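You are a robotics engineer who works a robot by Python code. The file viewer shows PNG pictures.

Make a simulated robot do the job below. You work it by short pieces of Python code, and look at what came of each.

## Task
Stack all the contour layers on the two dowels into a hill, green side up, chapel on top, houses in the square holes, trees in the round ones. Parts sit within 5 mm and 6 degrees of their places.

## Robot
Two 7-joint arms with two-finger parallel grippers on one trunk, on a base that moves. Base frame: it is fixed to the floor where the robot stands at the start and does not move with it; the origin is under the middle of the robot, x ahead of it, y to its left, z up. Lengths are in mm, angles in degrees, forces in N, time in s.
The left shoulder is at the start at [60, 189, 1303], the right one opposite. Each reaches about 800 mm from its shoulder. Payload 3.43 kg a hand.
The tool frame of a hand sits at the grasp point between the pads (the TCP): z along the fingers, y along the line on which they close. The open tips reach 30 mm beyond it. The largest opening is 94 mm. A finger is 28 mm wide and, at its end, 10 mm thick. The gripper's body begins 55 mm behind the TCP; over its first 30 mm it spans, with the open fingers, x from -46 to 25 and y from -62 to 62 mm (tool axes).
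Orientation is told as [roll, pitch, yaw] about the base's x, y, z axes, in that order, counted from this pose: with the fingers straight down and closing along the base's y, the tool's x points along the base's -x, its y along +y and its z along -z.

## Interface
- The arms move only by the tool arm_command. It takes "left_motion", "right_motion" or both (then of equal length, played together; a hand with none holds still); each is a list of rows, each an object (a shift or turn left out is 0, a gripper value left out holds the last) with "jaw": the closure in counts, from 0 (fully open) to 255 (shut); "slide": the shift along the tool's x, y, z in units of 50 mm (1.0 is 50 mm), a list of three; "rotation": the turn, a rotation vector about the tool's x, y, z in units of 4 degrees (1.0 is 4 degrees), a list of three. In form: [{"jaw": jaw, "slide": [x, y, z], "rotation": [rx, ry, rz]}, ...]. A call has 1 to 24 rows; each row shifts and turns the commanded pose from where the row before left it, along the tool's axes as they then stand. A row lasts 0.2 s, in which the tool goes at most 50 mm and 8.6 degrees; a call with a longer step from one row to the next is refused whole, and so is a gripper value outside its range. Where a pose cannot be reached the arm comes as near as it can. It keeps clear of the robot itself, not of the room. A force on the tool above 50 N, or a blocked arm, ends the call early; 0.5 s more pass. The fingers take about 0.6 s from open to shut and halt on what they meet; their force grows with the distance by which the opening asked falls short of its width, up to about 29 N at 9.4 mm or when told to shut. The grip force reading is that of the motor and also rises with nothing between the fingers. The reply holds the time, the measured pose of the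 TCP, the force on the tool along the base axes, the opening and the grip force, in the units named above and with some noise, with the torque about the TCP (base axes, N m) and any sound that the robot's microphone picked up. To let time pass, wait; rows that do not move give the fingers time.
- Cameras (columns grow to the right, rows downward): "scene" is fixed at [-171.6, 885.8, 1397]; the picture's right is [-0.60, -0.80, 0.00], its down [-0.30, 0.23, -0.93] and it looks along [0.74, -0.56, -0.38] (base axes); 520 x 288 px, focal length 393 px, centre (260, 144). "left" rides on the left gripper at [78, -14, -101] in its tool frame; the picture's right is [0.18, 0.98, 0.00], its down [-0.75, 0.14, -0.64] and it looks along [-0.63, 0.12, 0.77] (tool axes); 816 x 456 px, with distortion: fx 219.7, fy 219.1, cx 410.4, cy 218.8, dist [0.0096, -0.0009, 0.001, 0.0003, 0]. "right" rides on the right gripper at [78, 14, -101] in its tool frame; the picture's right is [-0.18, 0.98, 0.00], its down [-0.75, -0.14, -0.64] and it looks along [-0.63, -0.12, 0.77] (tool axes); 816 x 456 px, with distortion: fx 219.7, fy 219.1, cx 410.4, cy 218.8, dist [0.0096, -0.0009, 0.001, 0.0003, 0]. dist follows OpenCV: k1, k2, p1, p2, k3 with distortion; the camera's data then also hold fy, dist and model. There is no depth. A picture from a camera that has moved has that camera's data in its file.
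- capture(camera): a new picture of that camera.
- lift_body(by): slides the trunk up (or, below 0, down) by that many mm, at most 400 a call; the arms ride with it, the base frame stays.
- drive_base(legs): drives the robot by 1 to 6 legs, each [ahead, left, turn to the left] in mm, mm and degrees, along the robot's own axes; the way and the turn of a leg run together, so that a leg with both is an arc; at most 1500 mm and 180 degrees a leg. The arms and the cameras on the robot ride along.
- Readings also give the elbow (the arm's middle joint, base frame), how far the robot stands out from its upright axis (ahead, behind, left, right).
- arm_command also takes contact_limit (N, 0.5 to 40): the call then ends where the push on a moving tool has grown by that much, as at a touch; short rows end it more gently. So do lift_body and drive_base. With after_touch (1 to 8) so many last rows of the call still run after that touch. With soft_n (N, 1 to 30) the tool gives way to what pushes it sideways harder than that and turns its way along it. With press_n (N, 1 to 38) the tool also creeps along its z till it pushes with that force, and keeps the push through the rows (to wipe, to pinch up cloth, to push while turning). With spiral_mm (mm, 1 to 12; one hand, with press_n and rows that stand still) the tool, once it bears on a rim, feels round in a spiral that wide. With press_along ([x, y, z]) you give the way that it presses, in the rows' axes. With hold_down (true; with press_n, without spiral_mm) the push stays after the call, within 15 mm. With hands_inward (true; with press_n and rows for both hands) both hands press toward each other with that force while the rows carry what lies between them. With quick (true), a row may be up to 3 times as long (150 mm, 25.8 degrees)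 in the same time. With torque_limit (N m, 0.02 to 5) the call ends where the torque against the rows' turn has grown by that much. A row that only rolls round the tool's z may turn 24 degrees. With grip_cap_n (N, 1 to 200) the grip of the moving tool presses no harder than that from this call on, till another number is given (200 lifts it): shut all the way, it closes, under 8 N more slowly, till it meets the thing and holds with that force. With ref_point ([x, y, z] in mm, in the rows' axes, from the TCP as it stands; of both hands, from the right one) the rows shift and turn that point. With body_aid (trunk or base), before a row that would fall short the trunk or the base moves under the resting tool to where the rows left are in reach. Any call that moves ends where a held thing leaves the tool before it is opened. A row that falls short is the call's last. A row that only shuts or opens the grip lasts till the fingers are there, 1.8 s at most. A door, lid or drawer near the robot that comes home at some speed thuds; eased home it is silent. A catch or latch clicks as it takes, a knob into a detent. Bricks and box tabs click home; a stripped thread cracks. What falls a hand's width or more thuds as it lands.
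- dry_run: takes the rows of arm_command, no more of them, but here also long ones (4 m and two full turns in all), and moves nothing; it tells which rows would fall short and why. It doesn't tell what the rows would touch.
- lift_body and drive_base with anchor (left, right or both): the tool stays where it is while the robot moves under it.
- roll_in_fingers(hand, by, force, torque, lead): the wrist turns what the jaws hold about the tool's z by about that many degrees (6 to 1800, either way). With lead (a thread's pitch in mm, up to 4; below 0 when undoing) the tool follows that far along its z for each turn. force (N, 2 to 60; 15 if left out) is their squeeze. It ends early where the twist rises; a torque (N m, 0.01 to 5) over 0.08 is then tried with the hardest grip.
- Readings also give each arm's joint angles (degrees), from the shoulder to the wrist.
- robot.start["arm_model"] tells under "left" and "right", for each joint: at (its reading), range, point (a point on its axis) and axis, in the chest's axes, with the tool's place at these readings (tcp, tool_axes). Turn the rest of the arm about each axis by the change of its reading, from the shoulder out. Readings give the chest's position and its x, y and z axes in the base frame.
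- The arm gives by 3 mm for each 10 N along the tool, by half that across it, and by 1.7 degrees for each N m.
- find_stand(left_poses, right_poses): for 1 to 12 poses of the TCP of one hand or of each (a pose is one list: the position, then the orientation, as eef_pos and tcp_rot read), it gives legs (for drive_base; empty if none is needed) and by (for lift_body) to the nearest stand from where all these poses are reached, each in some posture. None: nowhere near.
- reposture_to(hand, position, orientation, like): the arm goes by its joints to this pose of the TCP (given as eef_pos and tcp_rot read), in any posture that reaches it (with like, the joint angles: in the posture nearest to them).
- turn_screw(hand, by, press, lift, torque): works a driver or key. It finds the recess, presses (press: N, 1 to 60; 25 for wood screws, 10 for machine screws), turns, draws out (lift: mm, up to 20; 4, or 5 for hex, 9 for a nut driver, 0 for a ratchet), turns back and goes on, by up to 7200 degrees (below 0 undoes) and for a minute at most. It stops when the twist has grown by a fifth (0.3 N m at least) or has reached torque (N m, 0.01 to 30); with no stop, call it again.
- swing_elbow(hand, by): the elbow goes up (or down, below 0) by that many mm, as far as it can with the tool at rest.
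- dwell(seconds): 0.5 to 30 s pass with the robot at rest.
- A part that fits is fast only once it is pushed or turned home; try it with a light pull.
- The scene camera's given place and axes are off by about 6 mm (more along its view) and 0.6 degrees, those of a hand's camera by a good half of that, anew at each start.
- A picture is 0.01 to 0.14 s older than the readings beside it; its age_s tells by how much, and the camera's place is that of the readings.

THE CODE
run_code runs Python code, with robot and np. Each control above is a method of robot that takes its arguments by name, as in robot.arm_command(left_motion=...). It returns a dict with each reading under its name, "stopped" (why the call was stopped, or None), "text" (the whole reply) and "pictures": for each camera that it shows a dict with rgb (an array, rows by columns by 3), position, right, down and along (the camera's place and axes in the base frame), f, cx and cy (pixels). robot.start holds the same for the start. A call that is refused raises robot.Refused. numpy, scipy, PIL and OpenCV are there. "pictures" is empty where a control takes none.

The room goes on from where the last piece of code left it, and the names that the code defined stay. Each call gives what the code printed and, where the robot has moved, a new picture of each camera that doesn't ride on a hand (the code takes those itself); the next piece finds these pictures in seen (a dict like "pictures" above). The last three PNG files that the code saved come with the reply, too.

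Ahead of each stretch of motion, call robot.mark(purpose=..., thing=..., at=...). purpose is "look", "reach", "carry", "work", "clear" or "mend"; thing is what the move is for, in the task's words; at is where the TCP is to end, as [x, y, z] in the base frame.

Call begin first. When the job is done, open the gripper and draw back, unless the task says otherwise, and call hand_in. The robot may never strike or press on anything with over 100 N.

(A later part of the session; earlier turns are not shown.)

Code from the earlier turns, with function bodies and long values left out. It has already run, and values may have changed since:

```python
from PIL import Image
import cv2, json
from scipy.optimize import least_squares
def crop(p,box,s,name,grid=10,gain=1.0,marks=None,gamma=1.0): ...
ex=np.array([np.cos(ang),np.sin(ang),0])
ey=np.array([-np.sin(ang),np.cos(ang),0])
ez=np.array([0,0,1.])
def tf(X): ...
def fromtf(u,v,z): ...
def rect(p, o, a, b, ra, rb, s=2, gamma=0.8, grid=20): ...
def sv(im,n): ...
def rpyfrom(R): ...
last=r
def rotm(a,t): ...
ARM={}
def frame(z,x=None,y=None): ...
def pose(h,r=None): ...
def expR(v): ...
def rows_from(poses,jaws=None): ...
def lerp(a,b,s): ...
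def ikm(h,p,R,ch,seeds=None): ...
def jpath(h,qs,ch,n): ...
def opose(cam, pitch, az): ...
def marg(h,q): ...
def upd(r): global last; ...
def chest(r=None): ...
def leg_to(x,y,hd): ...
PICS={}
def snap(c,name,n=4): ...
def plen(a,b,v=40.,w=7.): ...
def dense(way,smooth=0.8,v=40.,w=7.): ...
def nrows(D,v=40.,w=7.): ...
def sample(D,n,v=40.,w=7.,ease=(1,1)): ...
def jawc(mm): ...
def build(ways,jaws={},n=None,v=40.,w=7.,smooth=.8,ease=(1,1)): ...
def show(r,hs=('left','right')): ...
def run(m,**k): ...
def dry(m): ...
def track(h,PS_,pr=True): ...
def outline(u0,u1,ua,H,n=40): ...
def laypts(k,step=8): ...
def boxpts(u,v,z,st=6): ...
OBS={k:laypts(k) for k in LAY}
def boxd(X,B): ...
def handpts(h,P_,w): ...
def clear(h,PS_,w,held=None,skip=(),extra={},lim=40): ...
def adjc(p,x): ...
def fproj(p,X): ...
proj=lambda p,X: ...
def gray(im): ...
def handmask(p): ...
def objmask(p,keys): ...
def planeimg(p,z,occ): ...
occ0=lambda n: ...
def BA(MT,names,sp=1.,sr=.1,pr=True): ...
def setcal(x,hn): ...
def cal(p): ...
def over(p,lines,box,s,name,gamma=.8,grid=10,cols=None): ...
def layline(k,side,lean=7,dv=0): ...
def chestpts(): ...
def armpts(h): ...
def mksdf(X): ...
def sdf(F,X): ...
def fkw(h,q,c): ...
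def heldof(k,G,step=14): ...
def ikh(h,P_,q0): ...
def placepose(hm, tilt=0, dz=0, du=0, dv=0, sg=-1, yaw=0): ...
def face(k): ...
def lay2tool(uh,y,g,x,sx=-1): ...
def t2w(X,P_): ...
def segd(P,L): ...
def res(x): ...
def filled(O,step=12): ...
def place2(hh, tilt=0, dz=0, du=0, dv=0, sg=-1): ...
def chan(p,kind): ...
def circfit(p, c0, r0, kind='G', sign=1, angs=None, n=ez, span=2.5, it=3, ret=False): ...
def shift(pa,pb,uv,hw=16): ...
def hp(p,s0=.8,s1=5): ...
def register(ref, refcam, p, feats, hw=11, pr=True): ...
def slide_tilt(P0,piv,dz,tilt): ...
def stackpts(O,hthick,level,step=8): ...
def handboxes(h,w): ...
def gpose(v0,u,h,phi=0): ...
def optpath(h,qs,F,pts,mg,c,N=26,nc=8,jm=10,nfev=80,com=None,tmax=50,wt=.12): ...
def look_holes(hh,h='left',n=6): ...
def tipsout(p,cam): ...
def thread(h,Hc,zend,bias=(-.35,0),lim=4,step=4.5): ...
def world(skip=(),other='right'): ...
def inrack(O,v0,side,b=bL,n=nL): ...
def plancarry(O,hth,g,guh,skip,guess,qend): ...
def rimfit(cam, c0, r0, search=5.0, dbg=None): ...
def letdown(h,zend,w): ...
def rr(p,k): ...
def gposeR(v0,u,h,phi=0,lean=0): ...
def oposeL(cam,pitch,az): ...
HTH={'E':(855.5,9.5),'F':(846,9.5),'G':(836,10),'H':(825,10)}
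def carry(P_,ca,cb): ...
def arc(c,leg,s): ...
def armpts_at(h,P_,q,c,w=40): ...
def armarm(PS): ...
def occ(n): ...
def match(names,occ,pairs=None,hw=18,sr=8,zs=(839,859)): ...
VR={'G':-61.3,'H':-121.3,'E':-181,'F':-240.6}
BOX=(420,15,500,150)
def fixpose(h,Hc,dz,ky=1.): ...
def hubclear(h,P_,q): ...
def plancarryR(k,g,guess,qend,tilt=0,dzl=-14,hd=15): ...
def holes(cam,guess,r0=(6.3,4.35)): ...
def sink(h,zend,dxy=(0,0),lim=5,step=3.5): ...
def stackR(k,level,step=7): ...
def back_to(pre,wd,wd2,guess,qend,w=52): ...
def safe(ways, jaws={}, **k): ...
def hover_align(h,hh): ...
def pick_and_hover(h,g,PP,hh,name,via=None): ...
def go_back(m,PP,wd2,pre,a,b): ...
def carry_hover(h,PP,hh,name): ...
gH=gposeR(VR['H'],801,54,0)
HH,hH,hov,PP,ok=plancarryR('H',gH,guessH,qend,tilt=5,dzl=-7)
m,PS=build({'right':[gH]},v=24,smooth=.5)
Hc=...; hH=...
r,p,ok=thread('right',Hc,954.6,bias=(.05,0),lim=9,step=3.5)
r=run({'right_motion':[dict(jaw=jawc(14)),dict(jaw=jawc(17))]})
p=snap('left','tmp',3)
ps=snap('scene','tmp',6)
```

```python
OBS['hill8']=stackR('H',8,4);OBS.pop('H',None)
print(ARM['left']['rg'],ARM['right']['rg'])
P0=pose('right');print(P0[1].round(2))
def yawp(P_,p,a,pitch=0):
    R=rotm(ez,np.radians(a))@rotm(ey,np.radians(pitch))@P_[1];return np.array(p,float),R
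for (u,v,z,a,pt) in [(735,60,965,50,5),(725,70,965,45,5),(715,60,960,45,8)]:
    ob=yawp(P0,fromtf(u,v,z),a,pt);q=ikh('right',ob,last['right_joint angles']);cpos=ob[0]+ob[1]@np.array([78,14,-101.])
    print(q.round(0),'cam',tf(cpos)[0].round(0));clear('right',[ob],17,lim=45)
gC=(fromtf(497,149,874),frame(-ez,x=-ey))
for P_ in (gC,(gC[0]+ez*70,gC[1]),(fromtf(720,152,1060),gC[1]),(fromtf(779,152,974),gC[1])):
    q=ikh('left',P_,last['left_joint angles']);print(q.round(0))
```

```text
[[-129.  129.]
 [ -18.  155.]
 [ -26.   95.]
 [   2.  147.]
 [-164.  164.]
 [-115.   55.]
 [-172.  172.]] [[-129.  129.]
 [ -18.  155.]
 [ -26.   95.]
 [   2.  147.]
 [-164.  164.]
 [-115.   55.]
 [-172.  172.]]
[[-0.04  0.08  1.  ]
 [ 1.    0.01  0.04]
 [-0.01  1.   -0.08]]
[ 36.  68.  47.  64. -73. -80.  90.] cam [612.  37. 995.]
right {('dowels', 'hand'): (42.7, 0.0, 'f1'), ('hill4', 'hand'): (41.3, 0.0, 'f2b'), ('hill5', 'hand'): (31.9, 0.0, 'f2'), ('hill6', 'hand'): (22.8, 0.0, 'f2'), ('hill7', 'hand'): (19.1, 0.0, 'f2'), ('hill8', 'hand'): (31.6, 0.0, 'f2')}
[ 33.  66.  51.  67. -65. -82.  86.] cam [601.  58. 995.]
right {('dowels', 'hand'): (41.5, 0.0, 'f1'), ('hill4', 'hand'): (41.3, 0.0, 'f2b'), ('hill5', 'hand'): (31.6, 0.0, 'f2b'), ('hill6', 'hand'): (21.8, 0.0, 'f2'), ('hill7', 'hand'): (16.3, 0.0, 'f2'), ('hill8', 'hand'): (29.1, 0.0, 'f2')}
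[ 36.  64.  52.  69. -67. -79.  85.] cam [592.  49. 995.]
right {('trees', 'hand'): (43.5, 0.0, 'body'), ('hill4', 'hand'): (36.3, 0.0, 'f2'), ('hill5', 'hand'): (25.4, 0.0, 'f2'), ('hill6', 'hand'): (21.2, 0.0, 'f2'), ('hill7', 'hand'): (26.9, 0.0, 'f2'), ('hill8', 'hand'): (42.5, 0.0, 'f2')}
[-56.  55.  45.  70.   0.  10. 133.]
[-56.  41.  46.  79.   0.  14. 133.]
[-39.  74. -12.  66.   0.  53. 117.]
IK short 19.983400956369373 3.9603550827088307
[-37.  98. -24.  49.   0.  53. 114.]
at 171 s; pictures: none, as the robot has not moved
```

```python
gC=(fromtf(497,149,874),frame(-ez,x=ey))
qq=[-20,20,60,120,30,-30,60]
for P_ in ((gC[0]+ez*75,gC[1]),gC,(fromtf(560,152,1060),gC[1]),(fromtf(779,152,1030),gC[1]),(fromtf(779,152,974),gC[1])):
    qq=ikh('right',P_,qq);print(qq.round(0))
    m,_=build({'right':[P_]},n=4,smooth=0);print('  ',robot.dry_run(**m)['text'][:300])
def hpose(u,v,z,yaw,pitch,side=-1):
    a=np.radians(yaw);d=ex*np.cos(a)+ey*np.sin(a);l=np.cross(ez,d);t=np.radians(pitch)
    return fromtf(u,v,z),frame(d*np.cos(t)-ez*np.sin(t),x=l*side)
for a in [(545,335,935,-55,5),(560,335,940,-45,5),(560,340,935,-40,10)]:
    P_=hpose(*a);q=ikh('left',P_,[0,50,60,90,-60,-80,40]);print(q.round(0),'cam',tf(P_[0]+P_[1]@np.array([78,-14,-101.]))[0].round(0));clear('left',[P_],30,lim=60,extra={'chest':chestpts()})
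```

```text
[-20.   9.  83.  87.  19.   0. 104.]
   every row is in reach
[-21.  26.  90.  67.  -1.  -3. 123.]
   every row is in reach
[-14.  -0.  63.  99.   0.  18. 116.]
   right hand would fall short: row 4 (row 4: joint 4 at its end (1 is at the shoulder); short by 5.0 mm and 2.0 degrees; another posture of the arm reaches the last pose; with body_aid the robot looks for a place from which the rows are in reach)
[ -2.  44.  38.  56.   0.  42. 105.]
   right hand would fall short: row 3, 4 (row 3: the arm would meet the other arm; short by 15.0 mm and 15.0 degrees; the last pose is in reach with the trunk moved by -50.0 mm; with body_aid the robot looks for a place from which the rows are in reach)
[ -2.  54.  35.  54.   0.  38. 105.]
   right hand would fall short: row 3, 4 (row 3: the arm would meet the other arm; short by 7.0 mm and 12.0 degrees; the last pose is in reach with the trunk moved by -100.0 mm; with body_aid the robot looks for a place from which the rows are in reach)
[ 15.  78.  49.  71. -82. -87.  74.] cam [424. 372. 958.]
left {('board', 'hand'): (34.0, 0.0, 'body'), ('table', 'hand'): (52.0, 0.0, 'body'), ('racks', 'hand'): (45.0, 0.0, 'wrist2'), ('hill1', 'hand'): (50.6, 0.0, 'f1')}
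[ 11.  76.  52.  72. -68. -92.  72.] cam [435. 350. 963.]
left {('board', 'hand'): (39.0, 0.0, 'body'), ('table', 'hand'): (57.0, 0.0, 'body'), ('racks', 'hand'): (55.9, 0.0, 'wrist2'), ('hill1', 'hand'): (48.2, 0.0, 'f1'), ('hill2', 'hand'): (59.9, 0.0, 'f1')}
[ 10.  73.  55.  76. -60. -91.  70.] cam [436. 343. 966.]
left {('board', 'hand'): (39.3, 0.0, 'body'), ('table', 'hand'): (57.3, 0.0, 'body'), ('hill1', 'hand'): (45.2, 0.0, 'f1')}
at 171 s; pictures: scene
```

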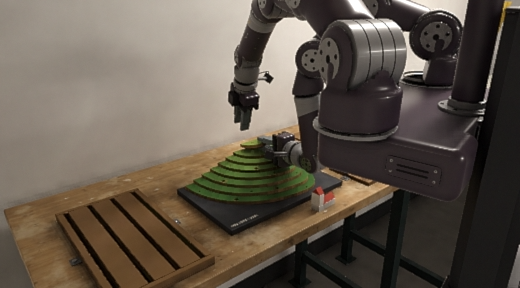

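```python
def hpose(u,v,z,yaw,pitch,side=-1,roll=0):
    a=np.radians(yaw);d=ex*np.cos(a)+ey*np.sin(a);l=np.cross(ez,d);t=np.radians(pitch);ro=np.radians(roll)
    return fromtf(u,v,z),frame(d*np.cos(t)-ez*np.sin(t),x=l*side*np.cos(ro)-ez*np.sin(ro))
def vcam(h,P_):
    p=PICS['L29' if h=='left' else 'R29'];P0=pose(h,p['r']);c=cal(p);M=P_[1]@P0[1].T;q=dict(c)
    q['position']=P_[0]+M@(np.array(c['position'])-P0[0])
    for k in('right','down','along'):q[k]=M@np.array(c[k])
    return q
t=np.linspace(0,2*np.pi,40)
for a in [(545,310,930,-62,0,-1,20),(545,310,930,-58,0,-1,30),(550,310,925,-55,0,-1,10)]:
    P_=hpose(*a);q=ikh('left',P_,[15,78,49,71,-82,-87,74]);c=vcam('left',P_);print(a,q.round(0),'cam',tf(c['position'])[0].round(0));clear('left',[P_],30,lim=45,extra={'chest':chestpts(),'rh':handpts('right',gC,50)})
    for X in [(540,152,980),(580,152,1005),(680,152,1010),(779,152,960)]:
        uv=proj(c,fromtf(*X)+6.3*(np.outer(np.cos(t),ex)+np.outer(np.sin(t),ey)));print('  ',X,uv.mean(0).round(0),np.ptp(uv,axis=0).round(1),round(cv2.contourArea(uv.astype(np.float32)),1))
```

```text
(545, 310, 930, -62, 0, -1, 20) [ 11.  82.  48.  62. -85. -91.  58.] cam [426. 365. 919.]
left {('board', 'hand'): (27.1, 0.0, 'body'), ('table', 'hand'): (32.9, 0.0, 'wrist2'), ('racks', 'hand'): (33.5, 0.0, 'wrist2'), ('hill1', 'hand'): (44.2, 0.0, 'f1'), ('rh', 'hand'): (29.2, 0.0, 'f2')}
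   (540, 152, 980) [342.  49.] [ 6.3 18.2] 53.1
   (580, 152, 1005) [335.  95.] [ 5.5 13.6] 42.3
   (680, 152, 1010) [363. 156.] [2.9 8.8] 16.2
   (779, 152, 960) [407. 185.] [1.1 6.7] 3.6
(545, 310, 930, -58, 0, -1, 30) [ 10.  81.  51.  62. -81. -92.  46.] cam [425. 358. 905.]
left {('board', 'hand'): (26.8, 0.0, 'body'), ('table', 'hand'): (29.3, 0.0, 'wrist2'), ('racks', 'hand'): (42.0, 0.0, 'wrist2'), ('hill1', 'hand'): (42.3, 0.0, 'f1'), ('rh', 'hand'): (30.7, 0.0, 'f2')}
   (540, 152, 980) [324.  54.] [ 9.5 17.5] 67.5
   (580, 152, 1005) [328. 101.] [ 7.5 12.9] 48.8
   (680, 152, 1010) [368. 154.] [4.  8.5] 18.4
   (779, 152, 960) [417. 175.] [2.1 6.7] 5.0
(550, 310, 925, -55, 0, -1, 10) [  9.  84.  48.  64. -77. -94.  65.] cam [425. 350. 927.]
left {('board', 'hand'): (22.4, 0.0, 'body'), ('table', 'hand'): (33.2, 0.0, 'body'), ('racks', 'hand'): (28.9, 0.0, 'wrist2'), ('hill1', 'hand'): (36.2, 0.0, 'f1'), ('rh', 'hand'): (37.8, 0.0, 'f2')}
   (540, 152, 980) [340.  -2.] [ 5.4 24.5] 76.0
   (580, 152, 1005) [326.  52.] [ 5.3 17.5] 58.6
   (680, 152, 1010) [349. 126.] [ 2.5 10.1] 18.9
   (779, 152, 960) [391. 163.] [0.6 7.2] 3.2
at 171 s; pictures: none, as the robot has not moved
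```

```python
PL=hpose(548,325,940,-60,2,-1,30);qPL=ikh('left',PL,[10,81,51,62,-81,-92,46]);print(qPL)
P0=pose('right');wd=(P0[0]-ex*24+ez*2.5,P0[1]);wd2=(P0[0]-ex*36+ez*26,P0[1])
preC=(gC[0]+ez*82,gC[1]);q0=ikh('right',wd2,last['right_joint angles']);q1=ikh('right',preC,[-20,20,60,110,0,-10,123]);print(q0,q1)
F=np.minimum(mksdf(np.vstack(list(OBS.values())+[chestpts()])),1e9)
mp=handpts('right',(np.zeros(3),np.eye(3)),48)[::4]
Q,PPr,dd=optpath('right',[q0,[-20,45,60,85,20,-70,105],[-21,25,60,105,4,-40,118],q1],F,mp,42,chest(),N=22,nc=7)
print(np.c_[Q,[tf(a[0])[0] for a in PPr],dd].round(0)[::2])
Fl=np.minimum(F,mksdf(np.vstack([armpts_at('right',P_,q,chest(),48) for P_,q in zip(PPr[::4],Q[::4])])))
ml=handpts('left',(np.zeros(3),np.eye(3)),30)[::4]
Ql,PPl,ddl=optpath('left',[last['left_joint angles'],[-18,52,35,75,0,-5,90],[-5,62,45,75,-35,-50,70],qPL],Fl,ml,55,chest(),N=22,nc=7)
print(np.c_[Ql,[tf(a[0])[0] for a in PPl],ddl].round(0)[::2])
```

```text
[ 13.49  77.48  50.41  64.49 -85.45 -88.92  47.74]
[-22.95  61.39  62.12  70.97  36.02 -96.87  98.08] [-20.49  26.18  58.02 106.05  -0.21 -10.19 122.99]
[[-23.  61.  62.  71.  36. -97.  98. 697. 155. 981.  21.]
 [-24.  52.  63.  82.  35. -90. 100. 681. 156. 990.  37.]
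 [-24.  45.  63.  90.  32. -82. 102. 667. 157. 993.  47.]
 [-23.  40.  62.  96.  28. -73. 103. 653. 158. 991.  43.]
 [-22.  35.  60. 101.  24. -65. 104. 637. 158. 986.  42.]
 [-20.  33.  59. 104.  20. -57. 105. 619. 157. 981.  42.]
 [-18.  30.  58. 107.  15. -49. 107. 599. 155. 976.  45.]
 [-17.  29.  57. 109.  10. -41. 110. 577. 153. 970.  49.]
 [-17.  28.  57. 109.   5. -33. 113. 554. 152. 965.  50.]
 [-17.  27.  57. 109.   2. -24. 117. 531. 150. 961.  48.]
 [-19.  26.  58. 107.   0. -15. 121. 509. 149. 958.  50.]]
[[ -31.   55.   25.   52.    0.   28.  100.  784.  210. 1042.   44.]
 [ -28.   51.   27.   65.    1.    9.   93.  786.  243. 1036.   67.]
 [ -25.   49.   28.   75.   -2.  -10.   89.  786.  275. 1030.   64.]
 [ -21.   50.   28.   81.   -8.  -26.   87.  784.  307. 1027.   70.]
 [ -15.   51.   30.   84.  -19.  -39.   87.  778.  334. 1023.   62.]
 [  -9.   53.   33.   84.  -31.  -50.   86.  762.  352. 1016.   55.]
 [  -3.   55.   37.   82.  -42.  -61.   82.  735.  359. 1006.   57.]
 [   1.   58.   42.   80.  -51.  -70.   76.  700.  359.  994.   69.]
 [   5.   62.   45.   77.  -61.  -78.   68.  660.  353.  981.   71.]
 [   9.   67.   48.   73.  -70.  -83.   59.  616.  343.  966.   63.]
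 [  12.   74.   50.   68.  -80.  -87.   51.  571.  331.  949.   44.]]
at 171 s; pictures: none, as the robot has not moved
```

```python
m,PS=safe({'right':[wd,wd2]},smooth=.4,v=18,w=4,ease=(1,0),n=5)
clear('right',PS['right'],17,skip=['chapel','hill8'],lim=15)
robot.mark(purpose='clear',thing='eighth contour layer',at=list(wd2[0]));r=run(m)
pl=snap('left','L30',8);crop(pl,(400,0,600,200),5,'a.png',grid=10,gamma=.7)
ps=snap('scene','S30',8);crop(ps,(215,115,305,175),10,'c.png',grid=5,gamma=.7)
pr_=snap('right','R30',6);crop(pr_,(200,0,620,260),3,'b.png',grid=10,gamma=.7)
```

```text
right {('dowels', 'hand'): (10.8, 0.0, 'f1'), ('hill4', 'hand'): (12.8, 0.0, 'body'), ('hill5', 'hand'): (2.0, 0.0, 'body'), ('hill6', 'hand'): (10.7, 0.0, 'f2b'), ('hill7', 'hand'): (0.6, 0.0, 'f2b')}
t 172.3 stopped None chest [206.5, 213.3, 1308.5]
  right [688.3, 189.0, 982.2] uvz [696.71 155.15 982.2 ] [85.3, -0.4, -87.8] F [0.7, -0.2, 0.1] None T [0.01, 0.02, 0.01] w 16.4 0.0 q [-23.4, 61.4, 60.9, 72.9, 36.7, -97.6, 98.7]
  >> right joints allow a turn about the tool's z of: [80.0, -270.0]
at 172 s; pictures: scene, a.png, c.png, b.png
```

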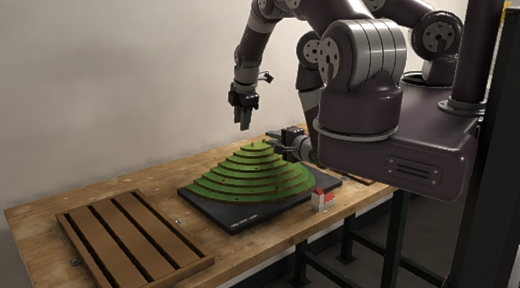

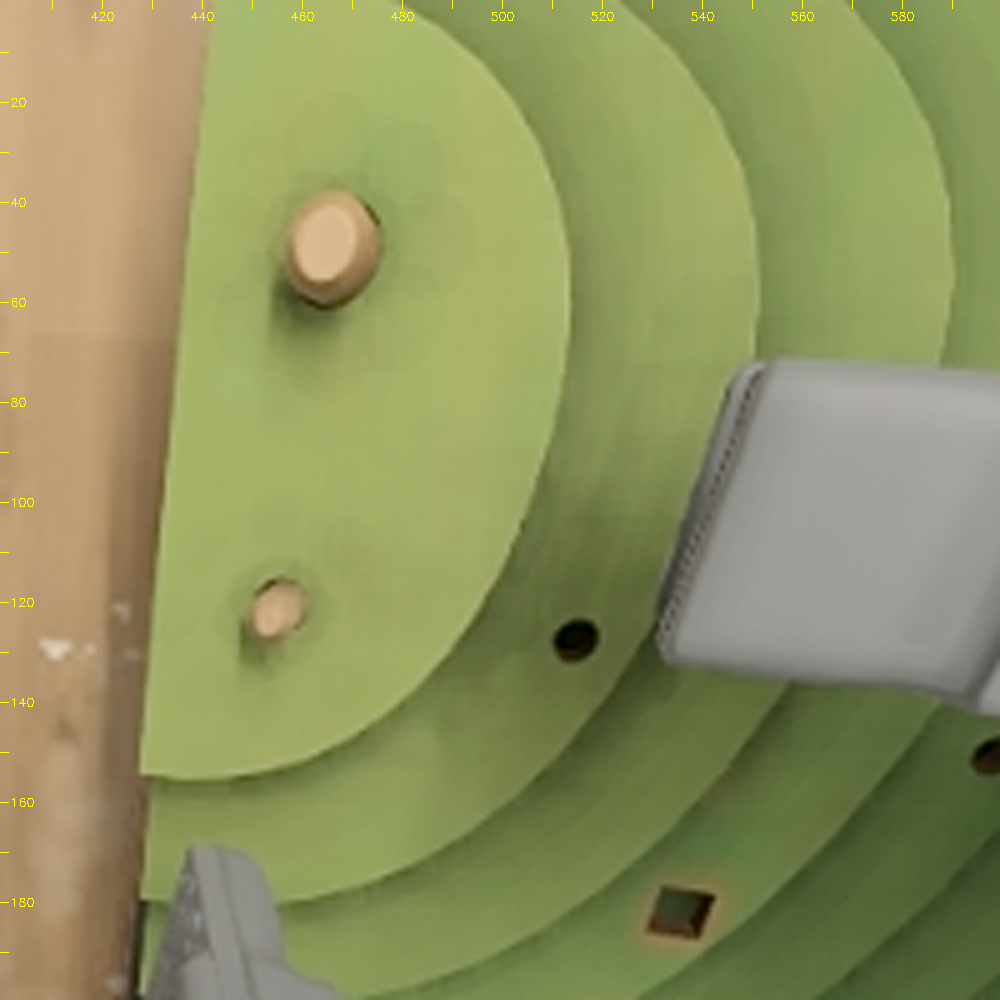

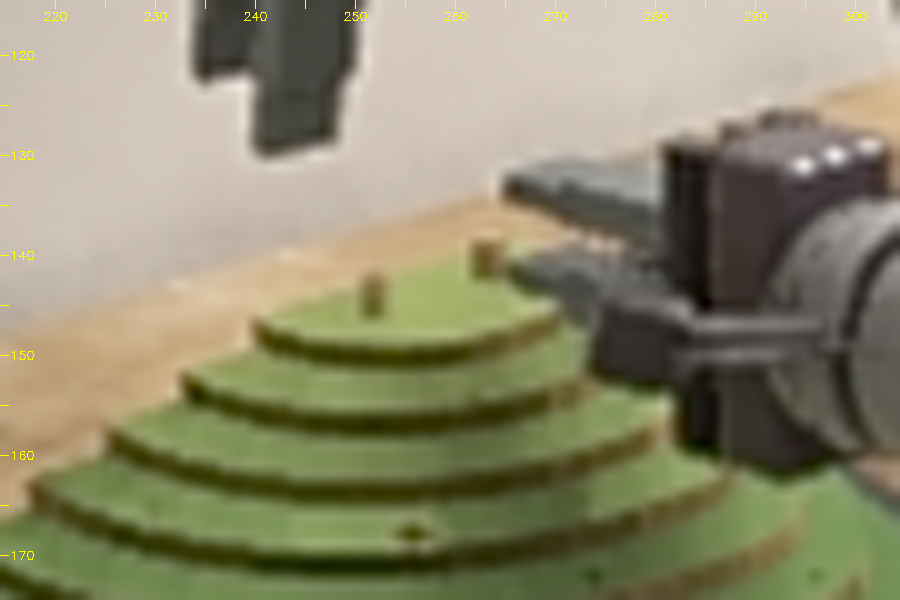

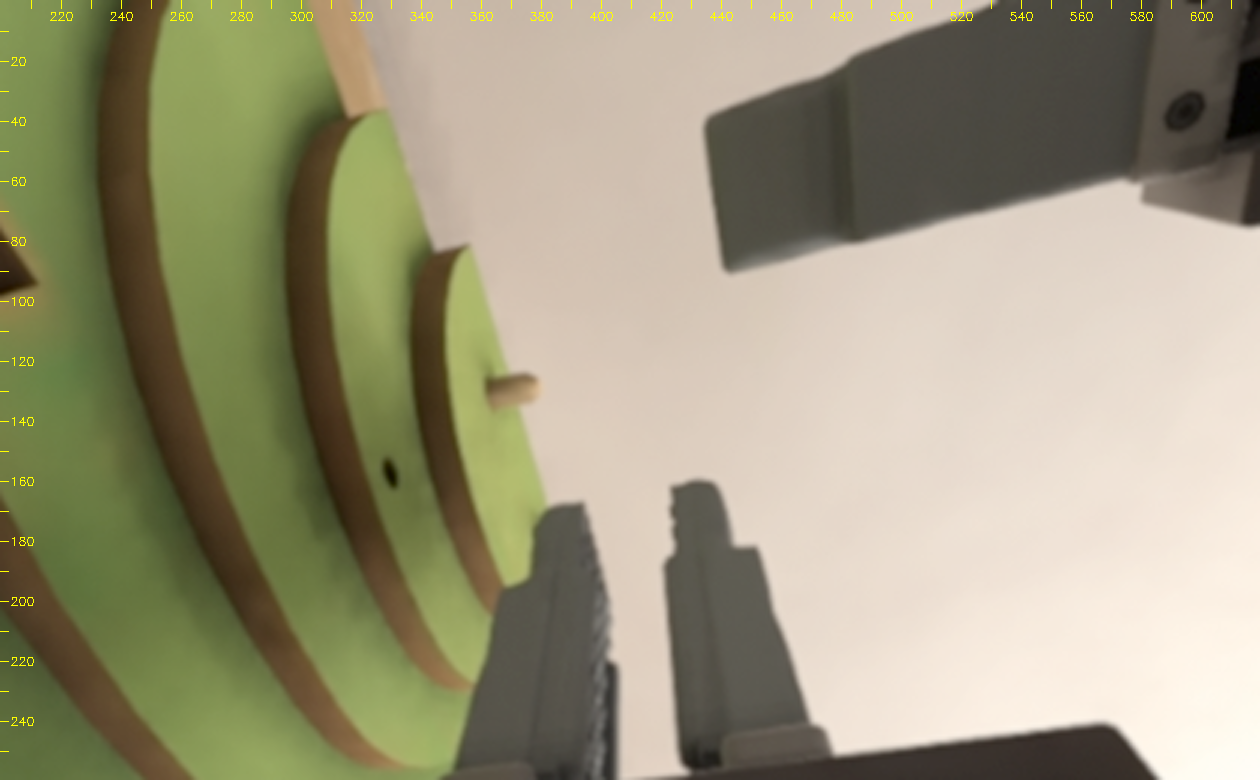

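```python
m,PS=safe({'right':PPr[1:],'left':PPl[1:]},{'right':jawc(50)},smooth=.3,v=40,w=7.)
if m:
    print(len(m['right_motion']),armarm(PS))
    clear('right',PS['right'],50,lim=45,extra={'chest':chestpts()});clear('left',PS['left'],30,lim=45,extra={'chest':chestpts()})
    if armarm(PS).min()>25:
        robot.mark(purpose='reach',thing='chapel',at=list(preC[0]));r=run(m)
        pr_=snap('right','R31',8);crop(pr_,(250,0,600,280),3,'b.png',grid=10,gamma=.8)
        pl=snap('left','L31',8);crop(pl,(0,0,816,456),1.5,'a.png',grid=20,gamma=.7) if False else crop(pl,(0,0,816,456),2,'a.png',grid=20,gamma=.7)
```

```text
17 [ 35.  41.  47.  52.  62.  70.  69.  54.  60.  67.  78.  90. 104. 120. 103.  90.  82.  79.]
right {('chapel', 'hand'): (21.4, 14.5, 'f2'), ('hill4', 'hand'): (39.9, 0.0, 'body'), ('hill5', 'hand'): (31.2, 0.0, 'f2b'), ('hill6', 'hand'): (21.2, 0.0, 'f2b'), ('hill7', 'hand'): (15.1, 0.0, 'f2'), ('hill8', 'hand'): (22.7, 0.0, 'f2'), ('chest', 'hand'): (43.7, 6.5, 'wrist2')}
left {('board', 'hand'): (34.9, 17.0, 'body'), ('table', 'hand'): (44.5, 17.0, 'wrist2')}
t 176.9 stopped None chest [206.0, 213.2, 1308.1]
  right [490.4, 174.1, 955.8] uvz [498.32 149.94 955.8 ] [0.0, 0.0, -87.1] F [0.3, 0.5, -0.2] None T [-0.03, 0.01, -0.02] w 50.6 0.1 q [-20.7, 32.1, 49.2, 111.9, 0.0, -13.3, 122.8]
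  left [531.5, 353.0, 938.1] uvz [548.11 326.61 938.1 ] [-87.6, -30.0, 31.8] F [0.4, 0.2, 0.6] None T [0.05, 0.02, 0.02] w 30.1 0.0 q [13.9, 72.5, 62.6, 53.0, -85.7, -88.6, 51.8]
  >> left joints allow a turn about the tool's z of: [240.0, -130.0]
  >> right joints allow a turn about the tool's z of: [50.0, -290.0]
at 177 s; pictures: scene, b.png, a.png
```

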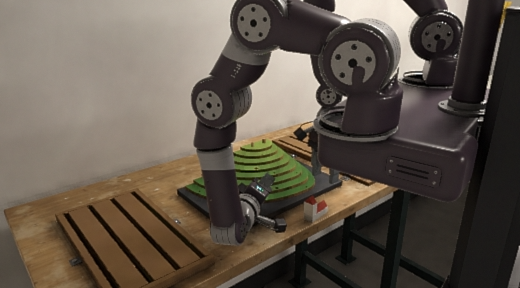

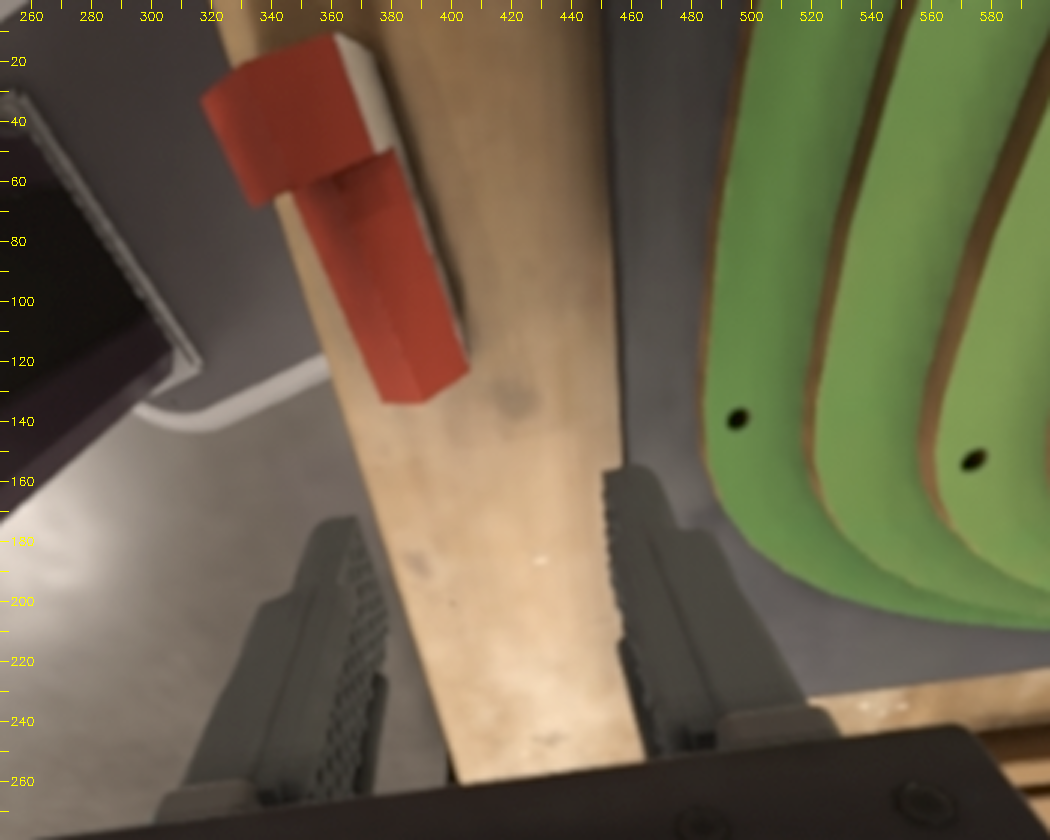

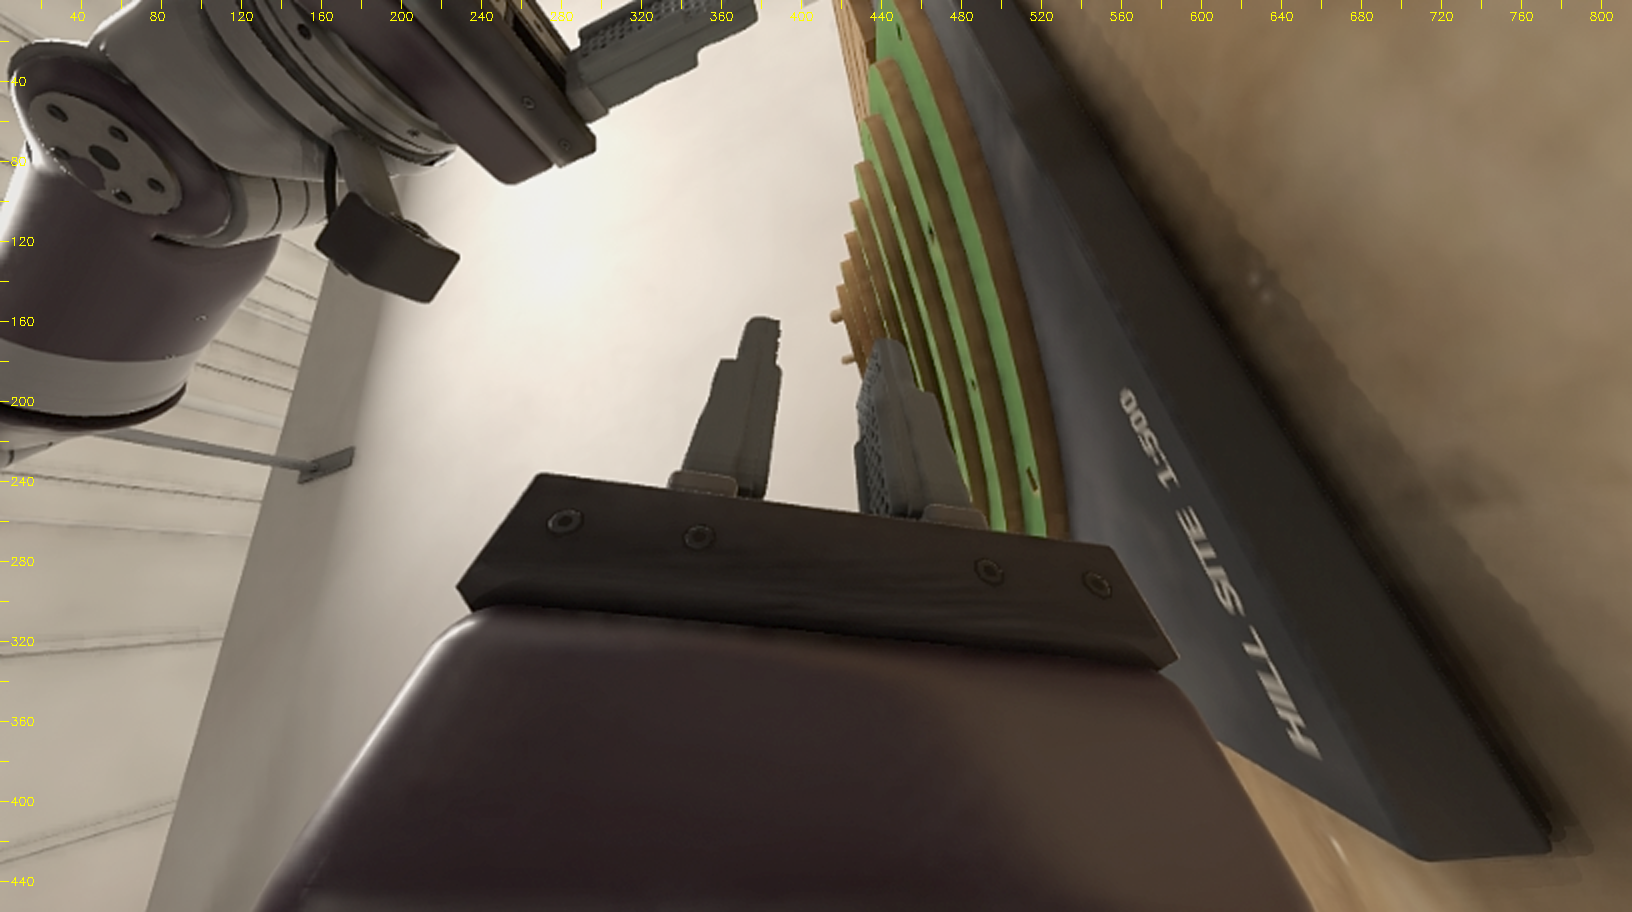

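```python
crop(PICS['R31'],(305,0,425,145),8,'a.png',grid=5,gamma=.6)
crop(PICS['L21'],(575,190,665,290),10,'b.png',grid=5,gamma=.8)
# other views of the chapel
for k,p in PICS.items():
    if k[0] in 'LR' and 'cam' in p:
        uv=proj(cal(p),fromtf(497,150,860))[0]
        if 20<uv[0]<796 and 10<uv[1]<440:print(k,uv.round(0),tf(p['position'])[0].round(0))
```

```text
L0 [329. 139.] [ 325.  281. 1275.]
R0 [772. 110.] [ 269. -376. 1236.]
L1 [213.  39.] [ 575.  427. 1273.]
R1 [703.  41.] [ 246. -145. 1236.]
L21 [616. 234.] [ 536.  -85. 1144.]
R31 [411. 144.] [ 512.  228. 1057.]
at 177 s; pictures: a.png, b.png
```

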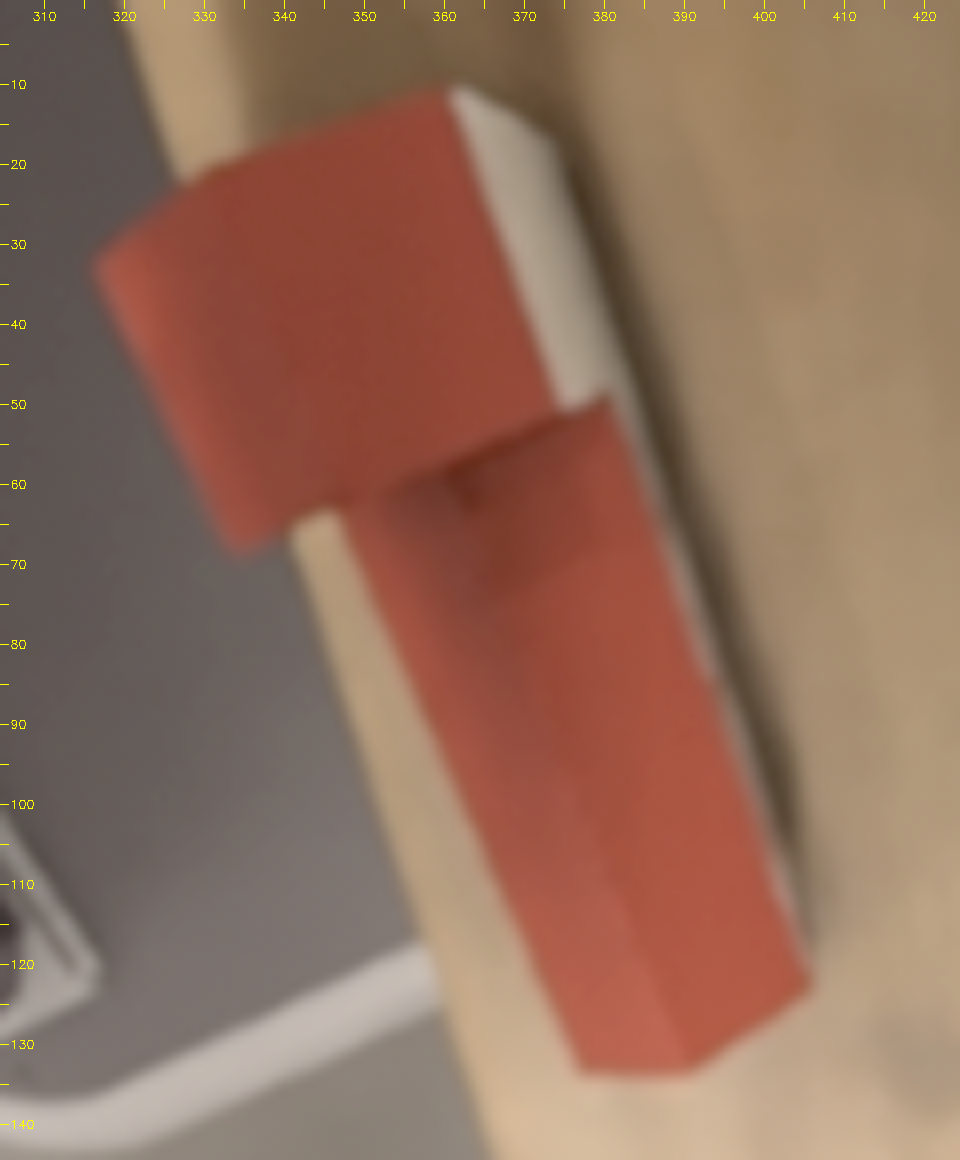

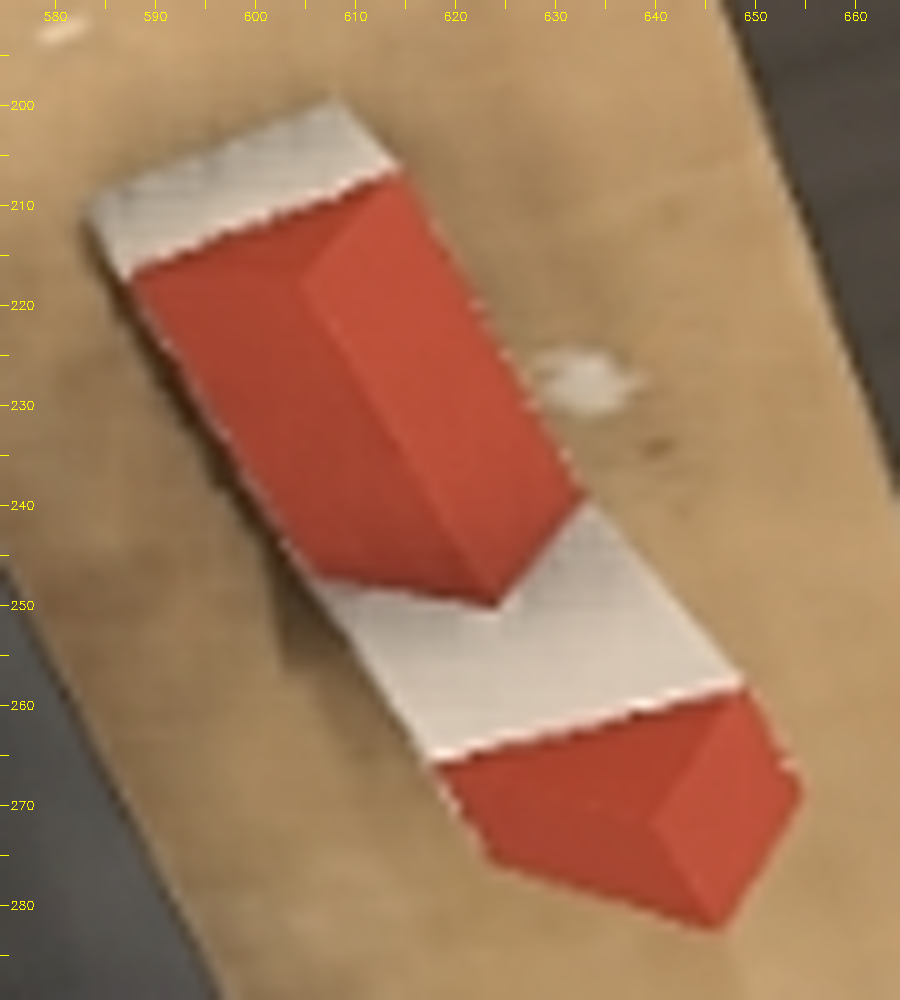

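```python
ps=snap('scene','S31',8)
crop(PICS['S30'],(270,150,360,240),8,'a.png',grid=5,gamma=.7);crop(ps,(270,150,360,240),8,'b.png',grid=5,gamma=.7)
sv(np.hstack([np.array(Image.open('a.png')),np.array(Image.open('b.png'))]),'a.png')
print(last['text'])
print([ (tf(a[0])[0].round(0).tolist(),np.round(rpyfrom(a[1])).tolist()) for a in PS['right']])
X=tf(OBS['chapel']);print(X.min(0),X.max(0))
```

```text
time: 176.9
left_eef_pos: [531.5, 353.0, 938.1]
left_tcp_rot: [-87.6, -30.0, 31.8]
left_force: [0.4, 0.2, 0.6]
left_wrist_torque: [0.05, 0.02, 0.02]
left_grip_width: 30.1
left_finger_force: 0.0
left_joint angles: [13.9, 72.5, 62.6, 53.0, -85.7, -88.6, 51.8]
left_elbow: [422.6, 525.2, 1220.8]
right_eef_pos: [490.4, 174.1, 955.8]
right_tcp_rot: [0.0, 0.0, -87.1]
right_force: [0.3, 0.5, -0.2]
right_wrist_torque: [-0.03, 0.01, -0.02]
right_grip_width: 50.6
right_finger_force: 0.1
right_joint angles: [-20.7, 32.1, 49.2, 111.9, 0.0, -13.3, 122.8]
right_elbow: [511.9, 191.4, 1433.2]
left joints allow a turn about the tool's z of: [240.0, -130.0]
right joints allow a turn about the tool's z of: [50.0, -290.0]
trunk travel left (down, up): [-881.0, 109.0]
robot x, y, heading: [204.6, 213.2, 15.2]
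stands out: [385.0, 265.0, 302.0, 273.0]
chest position: [206.0, 213.2, 1308.1]
chest axes: [[0.9655, 0.2605, -0.0015], [-0.2605, 0.9655, -0.0004], [0.0014, 0.0008, 1.0]]
[([697.0, 155.0, 982.0], [85.0, -0.0, -88.0]), ([694.0, 155.0, 984.0], [84.0, -0.0, -88.0]), ([687.0, 156.0, 987.0], [80.0, 0.0, -87.0]), ([678.0, 156.0, 991.0], [74.0, 1.0, -87.0]), ([669.0, 157.0, 992.0], [68.0, 1.0, -86.0]), ([659.0, 157.0, 992.0], [62.0, 2.0, -86.0]), ([650.0, 158.0, 990.0], [57.0, 3.0, -85.0]), ([639.0, 158.0, 987.0], [51.0, 3.0, -85.0]), ([627.0, 157.0, 984.0], [45.0, 4.0, -85.0]), ([614.0, 157.0, 980.0], [39.0, 5.0, -85.0]), ([599.0, 155.0, 976.0], [34.0, 6.0, -85.0]), ([583.0, 154.0, 972.0], [28.0, 6.0, -85.0]), ([566.0, 153.0, 968.0], [22.0, 6.0, -85.0]), ([549.0, 151.0, 964.0], [16.0, 6.0, -86.0]), ([532.0, 150.0, 961.0], [11.0, 5.0, -86.0]), ([514.0, 150.0, 959.0], [5.0, 3.0, -87.0]), ([501.0, 149.0, 957.0], [1.0, 1.0, -87.0]), ([497.0, 149.0, 956.0], [0.0, -0.0, -87.0])]
[481. 112. 839.] [513. 186. 905.]
at 177 s; pictures: b.png, a.png
```

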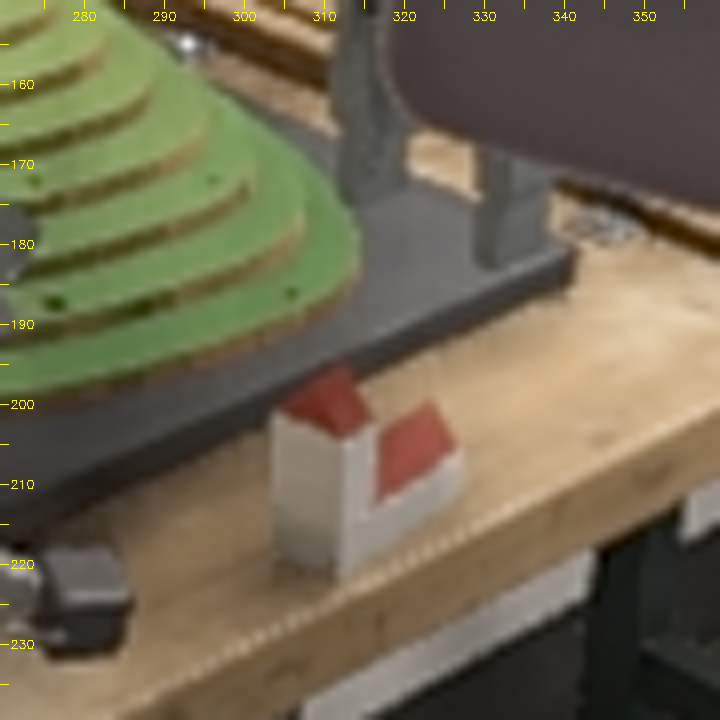

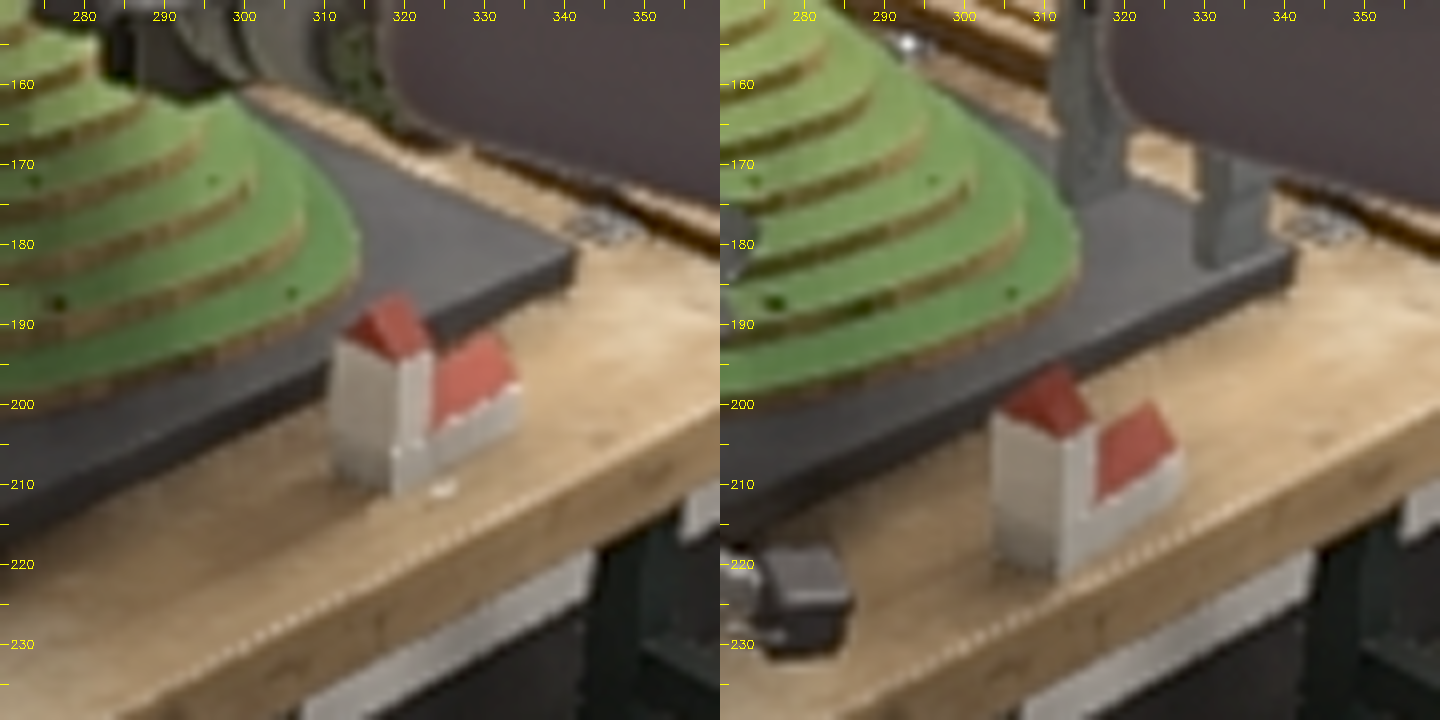

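```python
def chp(sh,k):
    L,W,hb,hr,lt,he,ht=sh;a,b=-L/2,L/2;t=b-lt
    Y={'b0':(a,0),'e0':(a,hb),'r0':(a,hr),'e1':(t,hb),'r1':(t,hr),'te0':(t,he),'tr0':(t,ht),'te1':(b,he),'tr1':(b,ht),'b1':(b,0),'e2':(b,hb)}[k[:-1]]
    return np.array([{'+':W/2,'-':-W/2,'c':0}[k[-1]],*Y])
def chw(x,P3):
    return fromtf(x[0],x[1],840)+np.atleast_2d(P3)@np.array([ex,ey,ez])@rotm(ez,np.radians(x[2])).T
oL={'b0+':(88,213),'b0-':(340,97),'e0+':(127,278),'e0-':(402,170),'r0c':(301,285),'r1c':(497,610),'e1+':(312,578),'e1-':(587,493),'te0+':(428,765),'te0-':(746,686),'tr0c':(648,826),'tr1c':(720,932),'te1+':(493,863),'te1-':(805,792)}
oR={'te1-':(92,265),'te1+':(450,87),'tr1c':(205,168),'te0-':(235,560),'te0+':(565,412),'e0-':(580,1077),'r0c':(692,1077),'e0+':(815,990),'b1+':(555,140),'e1+':(610,395)}
cL=cal(PICS['L21']);cR=cal(PICS['R31'])
def rs(x):
    sh=x[6:];r=[proj(cL,chw(x[:3],chp(sh,k)))[0]-(np.array(v)/10-.5+[575,190]) for k,v in oL.items()]
    r+=[proj(cR,chw(x[3:6],chp(sh,k)))[0]-(np.array(v)/8-.5+[305,0]) for k,v in oR.items()]
    return np.ravel(r)
s=least_squares(rs,[497,149,0,475,195,0,74,30,15,32,21,51,65],loss='soft_l1',f_scale=.5);print(s.x.round(1),np.std(s.fun));print(s.fun.reshape(-1,2).round(1).tolist())
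XC=s.x[3:6];SH=s.x[6:]
def chlines(f,sh):
    g=lambda *ks:f(np.array([chp(sh,k) for k in ks]))
    return [g('b0+','b0-','b1-','b1+','b0+'),g('e0+','r0c','e0-','e1-','r1c','e1+','e0+'),g('te0+','tr0c','te0-','te1-','tr1c','te1+','te0+'),g('r0c','r1c'),g('tr0c','tr1c')]
over(cR,chlines(lambda P3:chw(XC,P3),SH),(305,0,425,145),7,'a.png',gamma=.6,grid=5)
over(cal(PICS['S31']),chlines(lambda P3:chw(XC,P3),SH),(290,185,340,230),14,'b.png',gamma=.7,grid=5)
sv(rect(cR,fromtf(0,0,840),ex,ey,(430,560),(100,260),5,grid=10),'c.png')
```

```text
[499.4 150.2   4.2 477.  200.8   8.4  71.7  27.8  17.9  31.6  18.2  51.9  67.3] 0.3732076783733111
[[-1.1, -0.9], [-0.1, 0.5], [-0.3, -0.4], [0.0, 0.1], [0.4, -0.3], [-0.1, 0.0], [-0.2, 0.3], [0.0, 0.7], [0.0, -0.3], [-0.2, -0.3], [0.6, -0.6], [0.0, 0.2], [-0.0, 0.5], [0.3, 0.5], [0.4, 0.1], [-0.0, 0.2], [0.2, 0.1], [0.1, 0.1], [0.0, 0.1], [-0.2, -0.2], [-0.6, -0.0], [0.1, -0.1], [-0.9, -0.4], [0.2, -0.6]]
at 177 s; pictures: a.png, b.png, c.png
```

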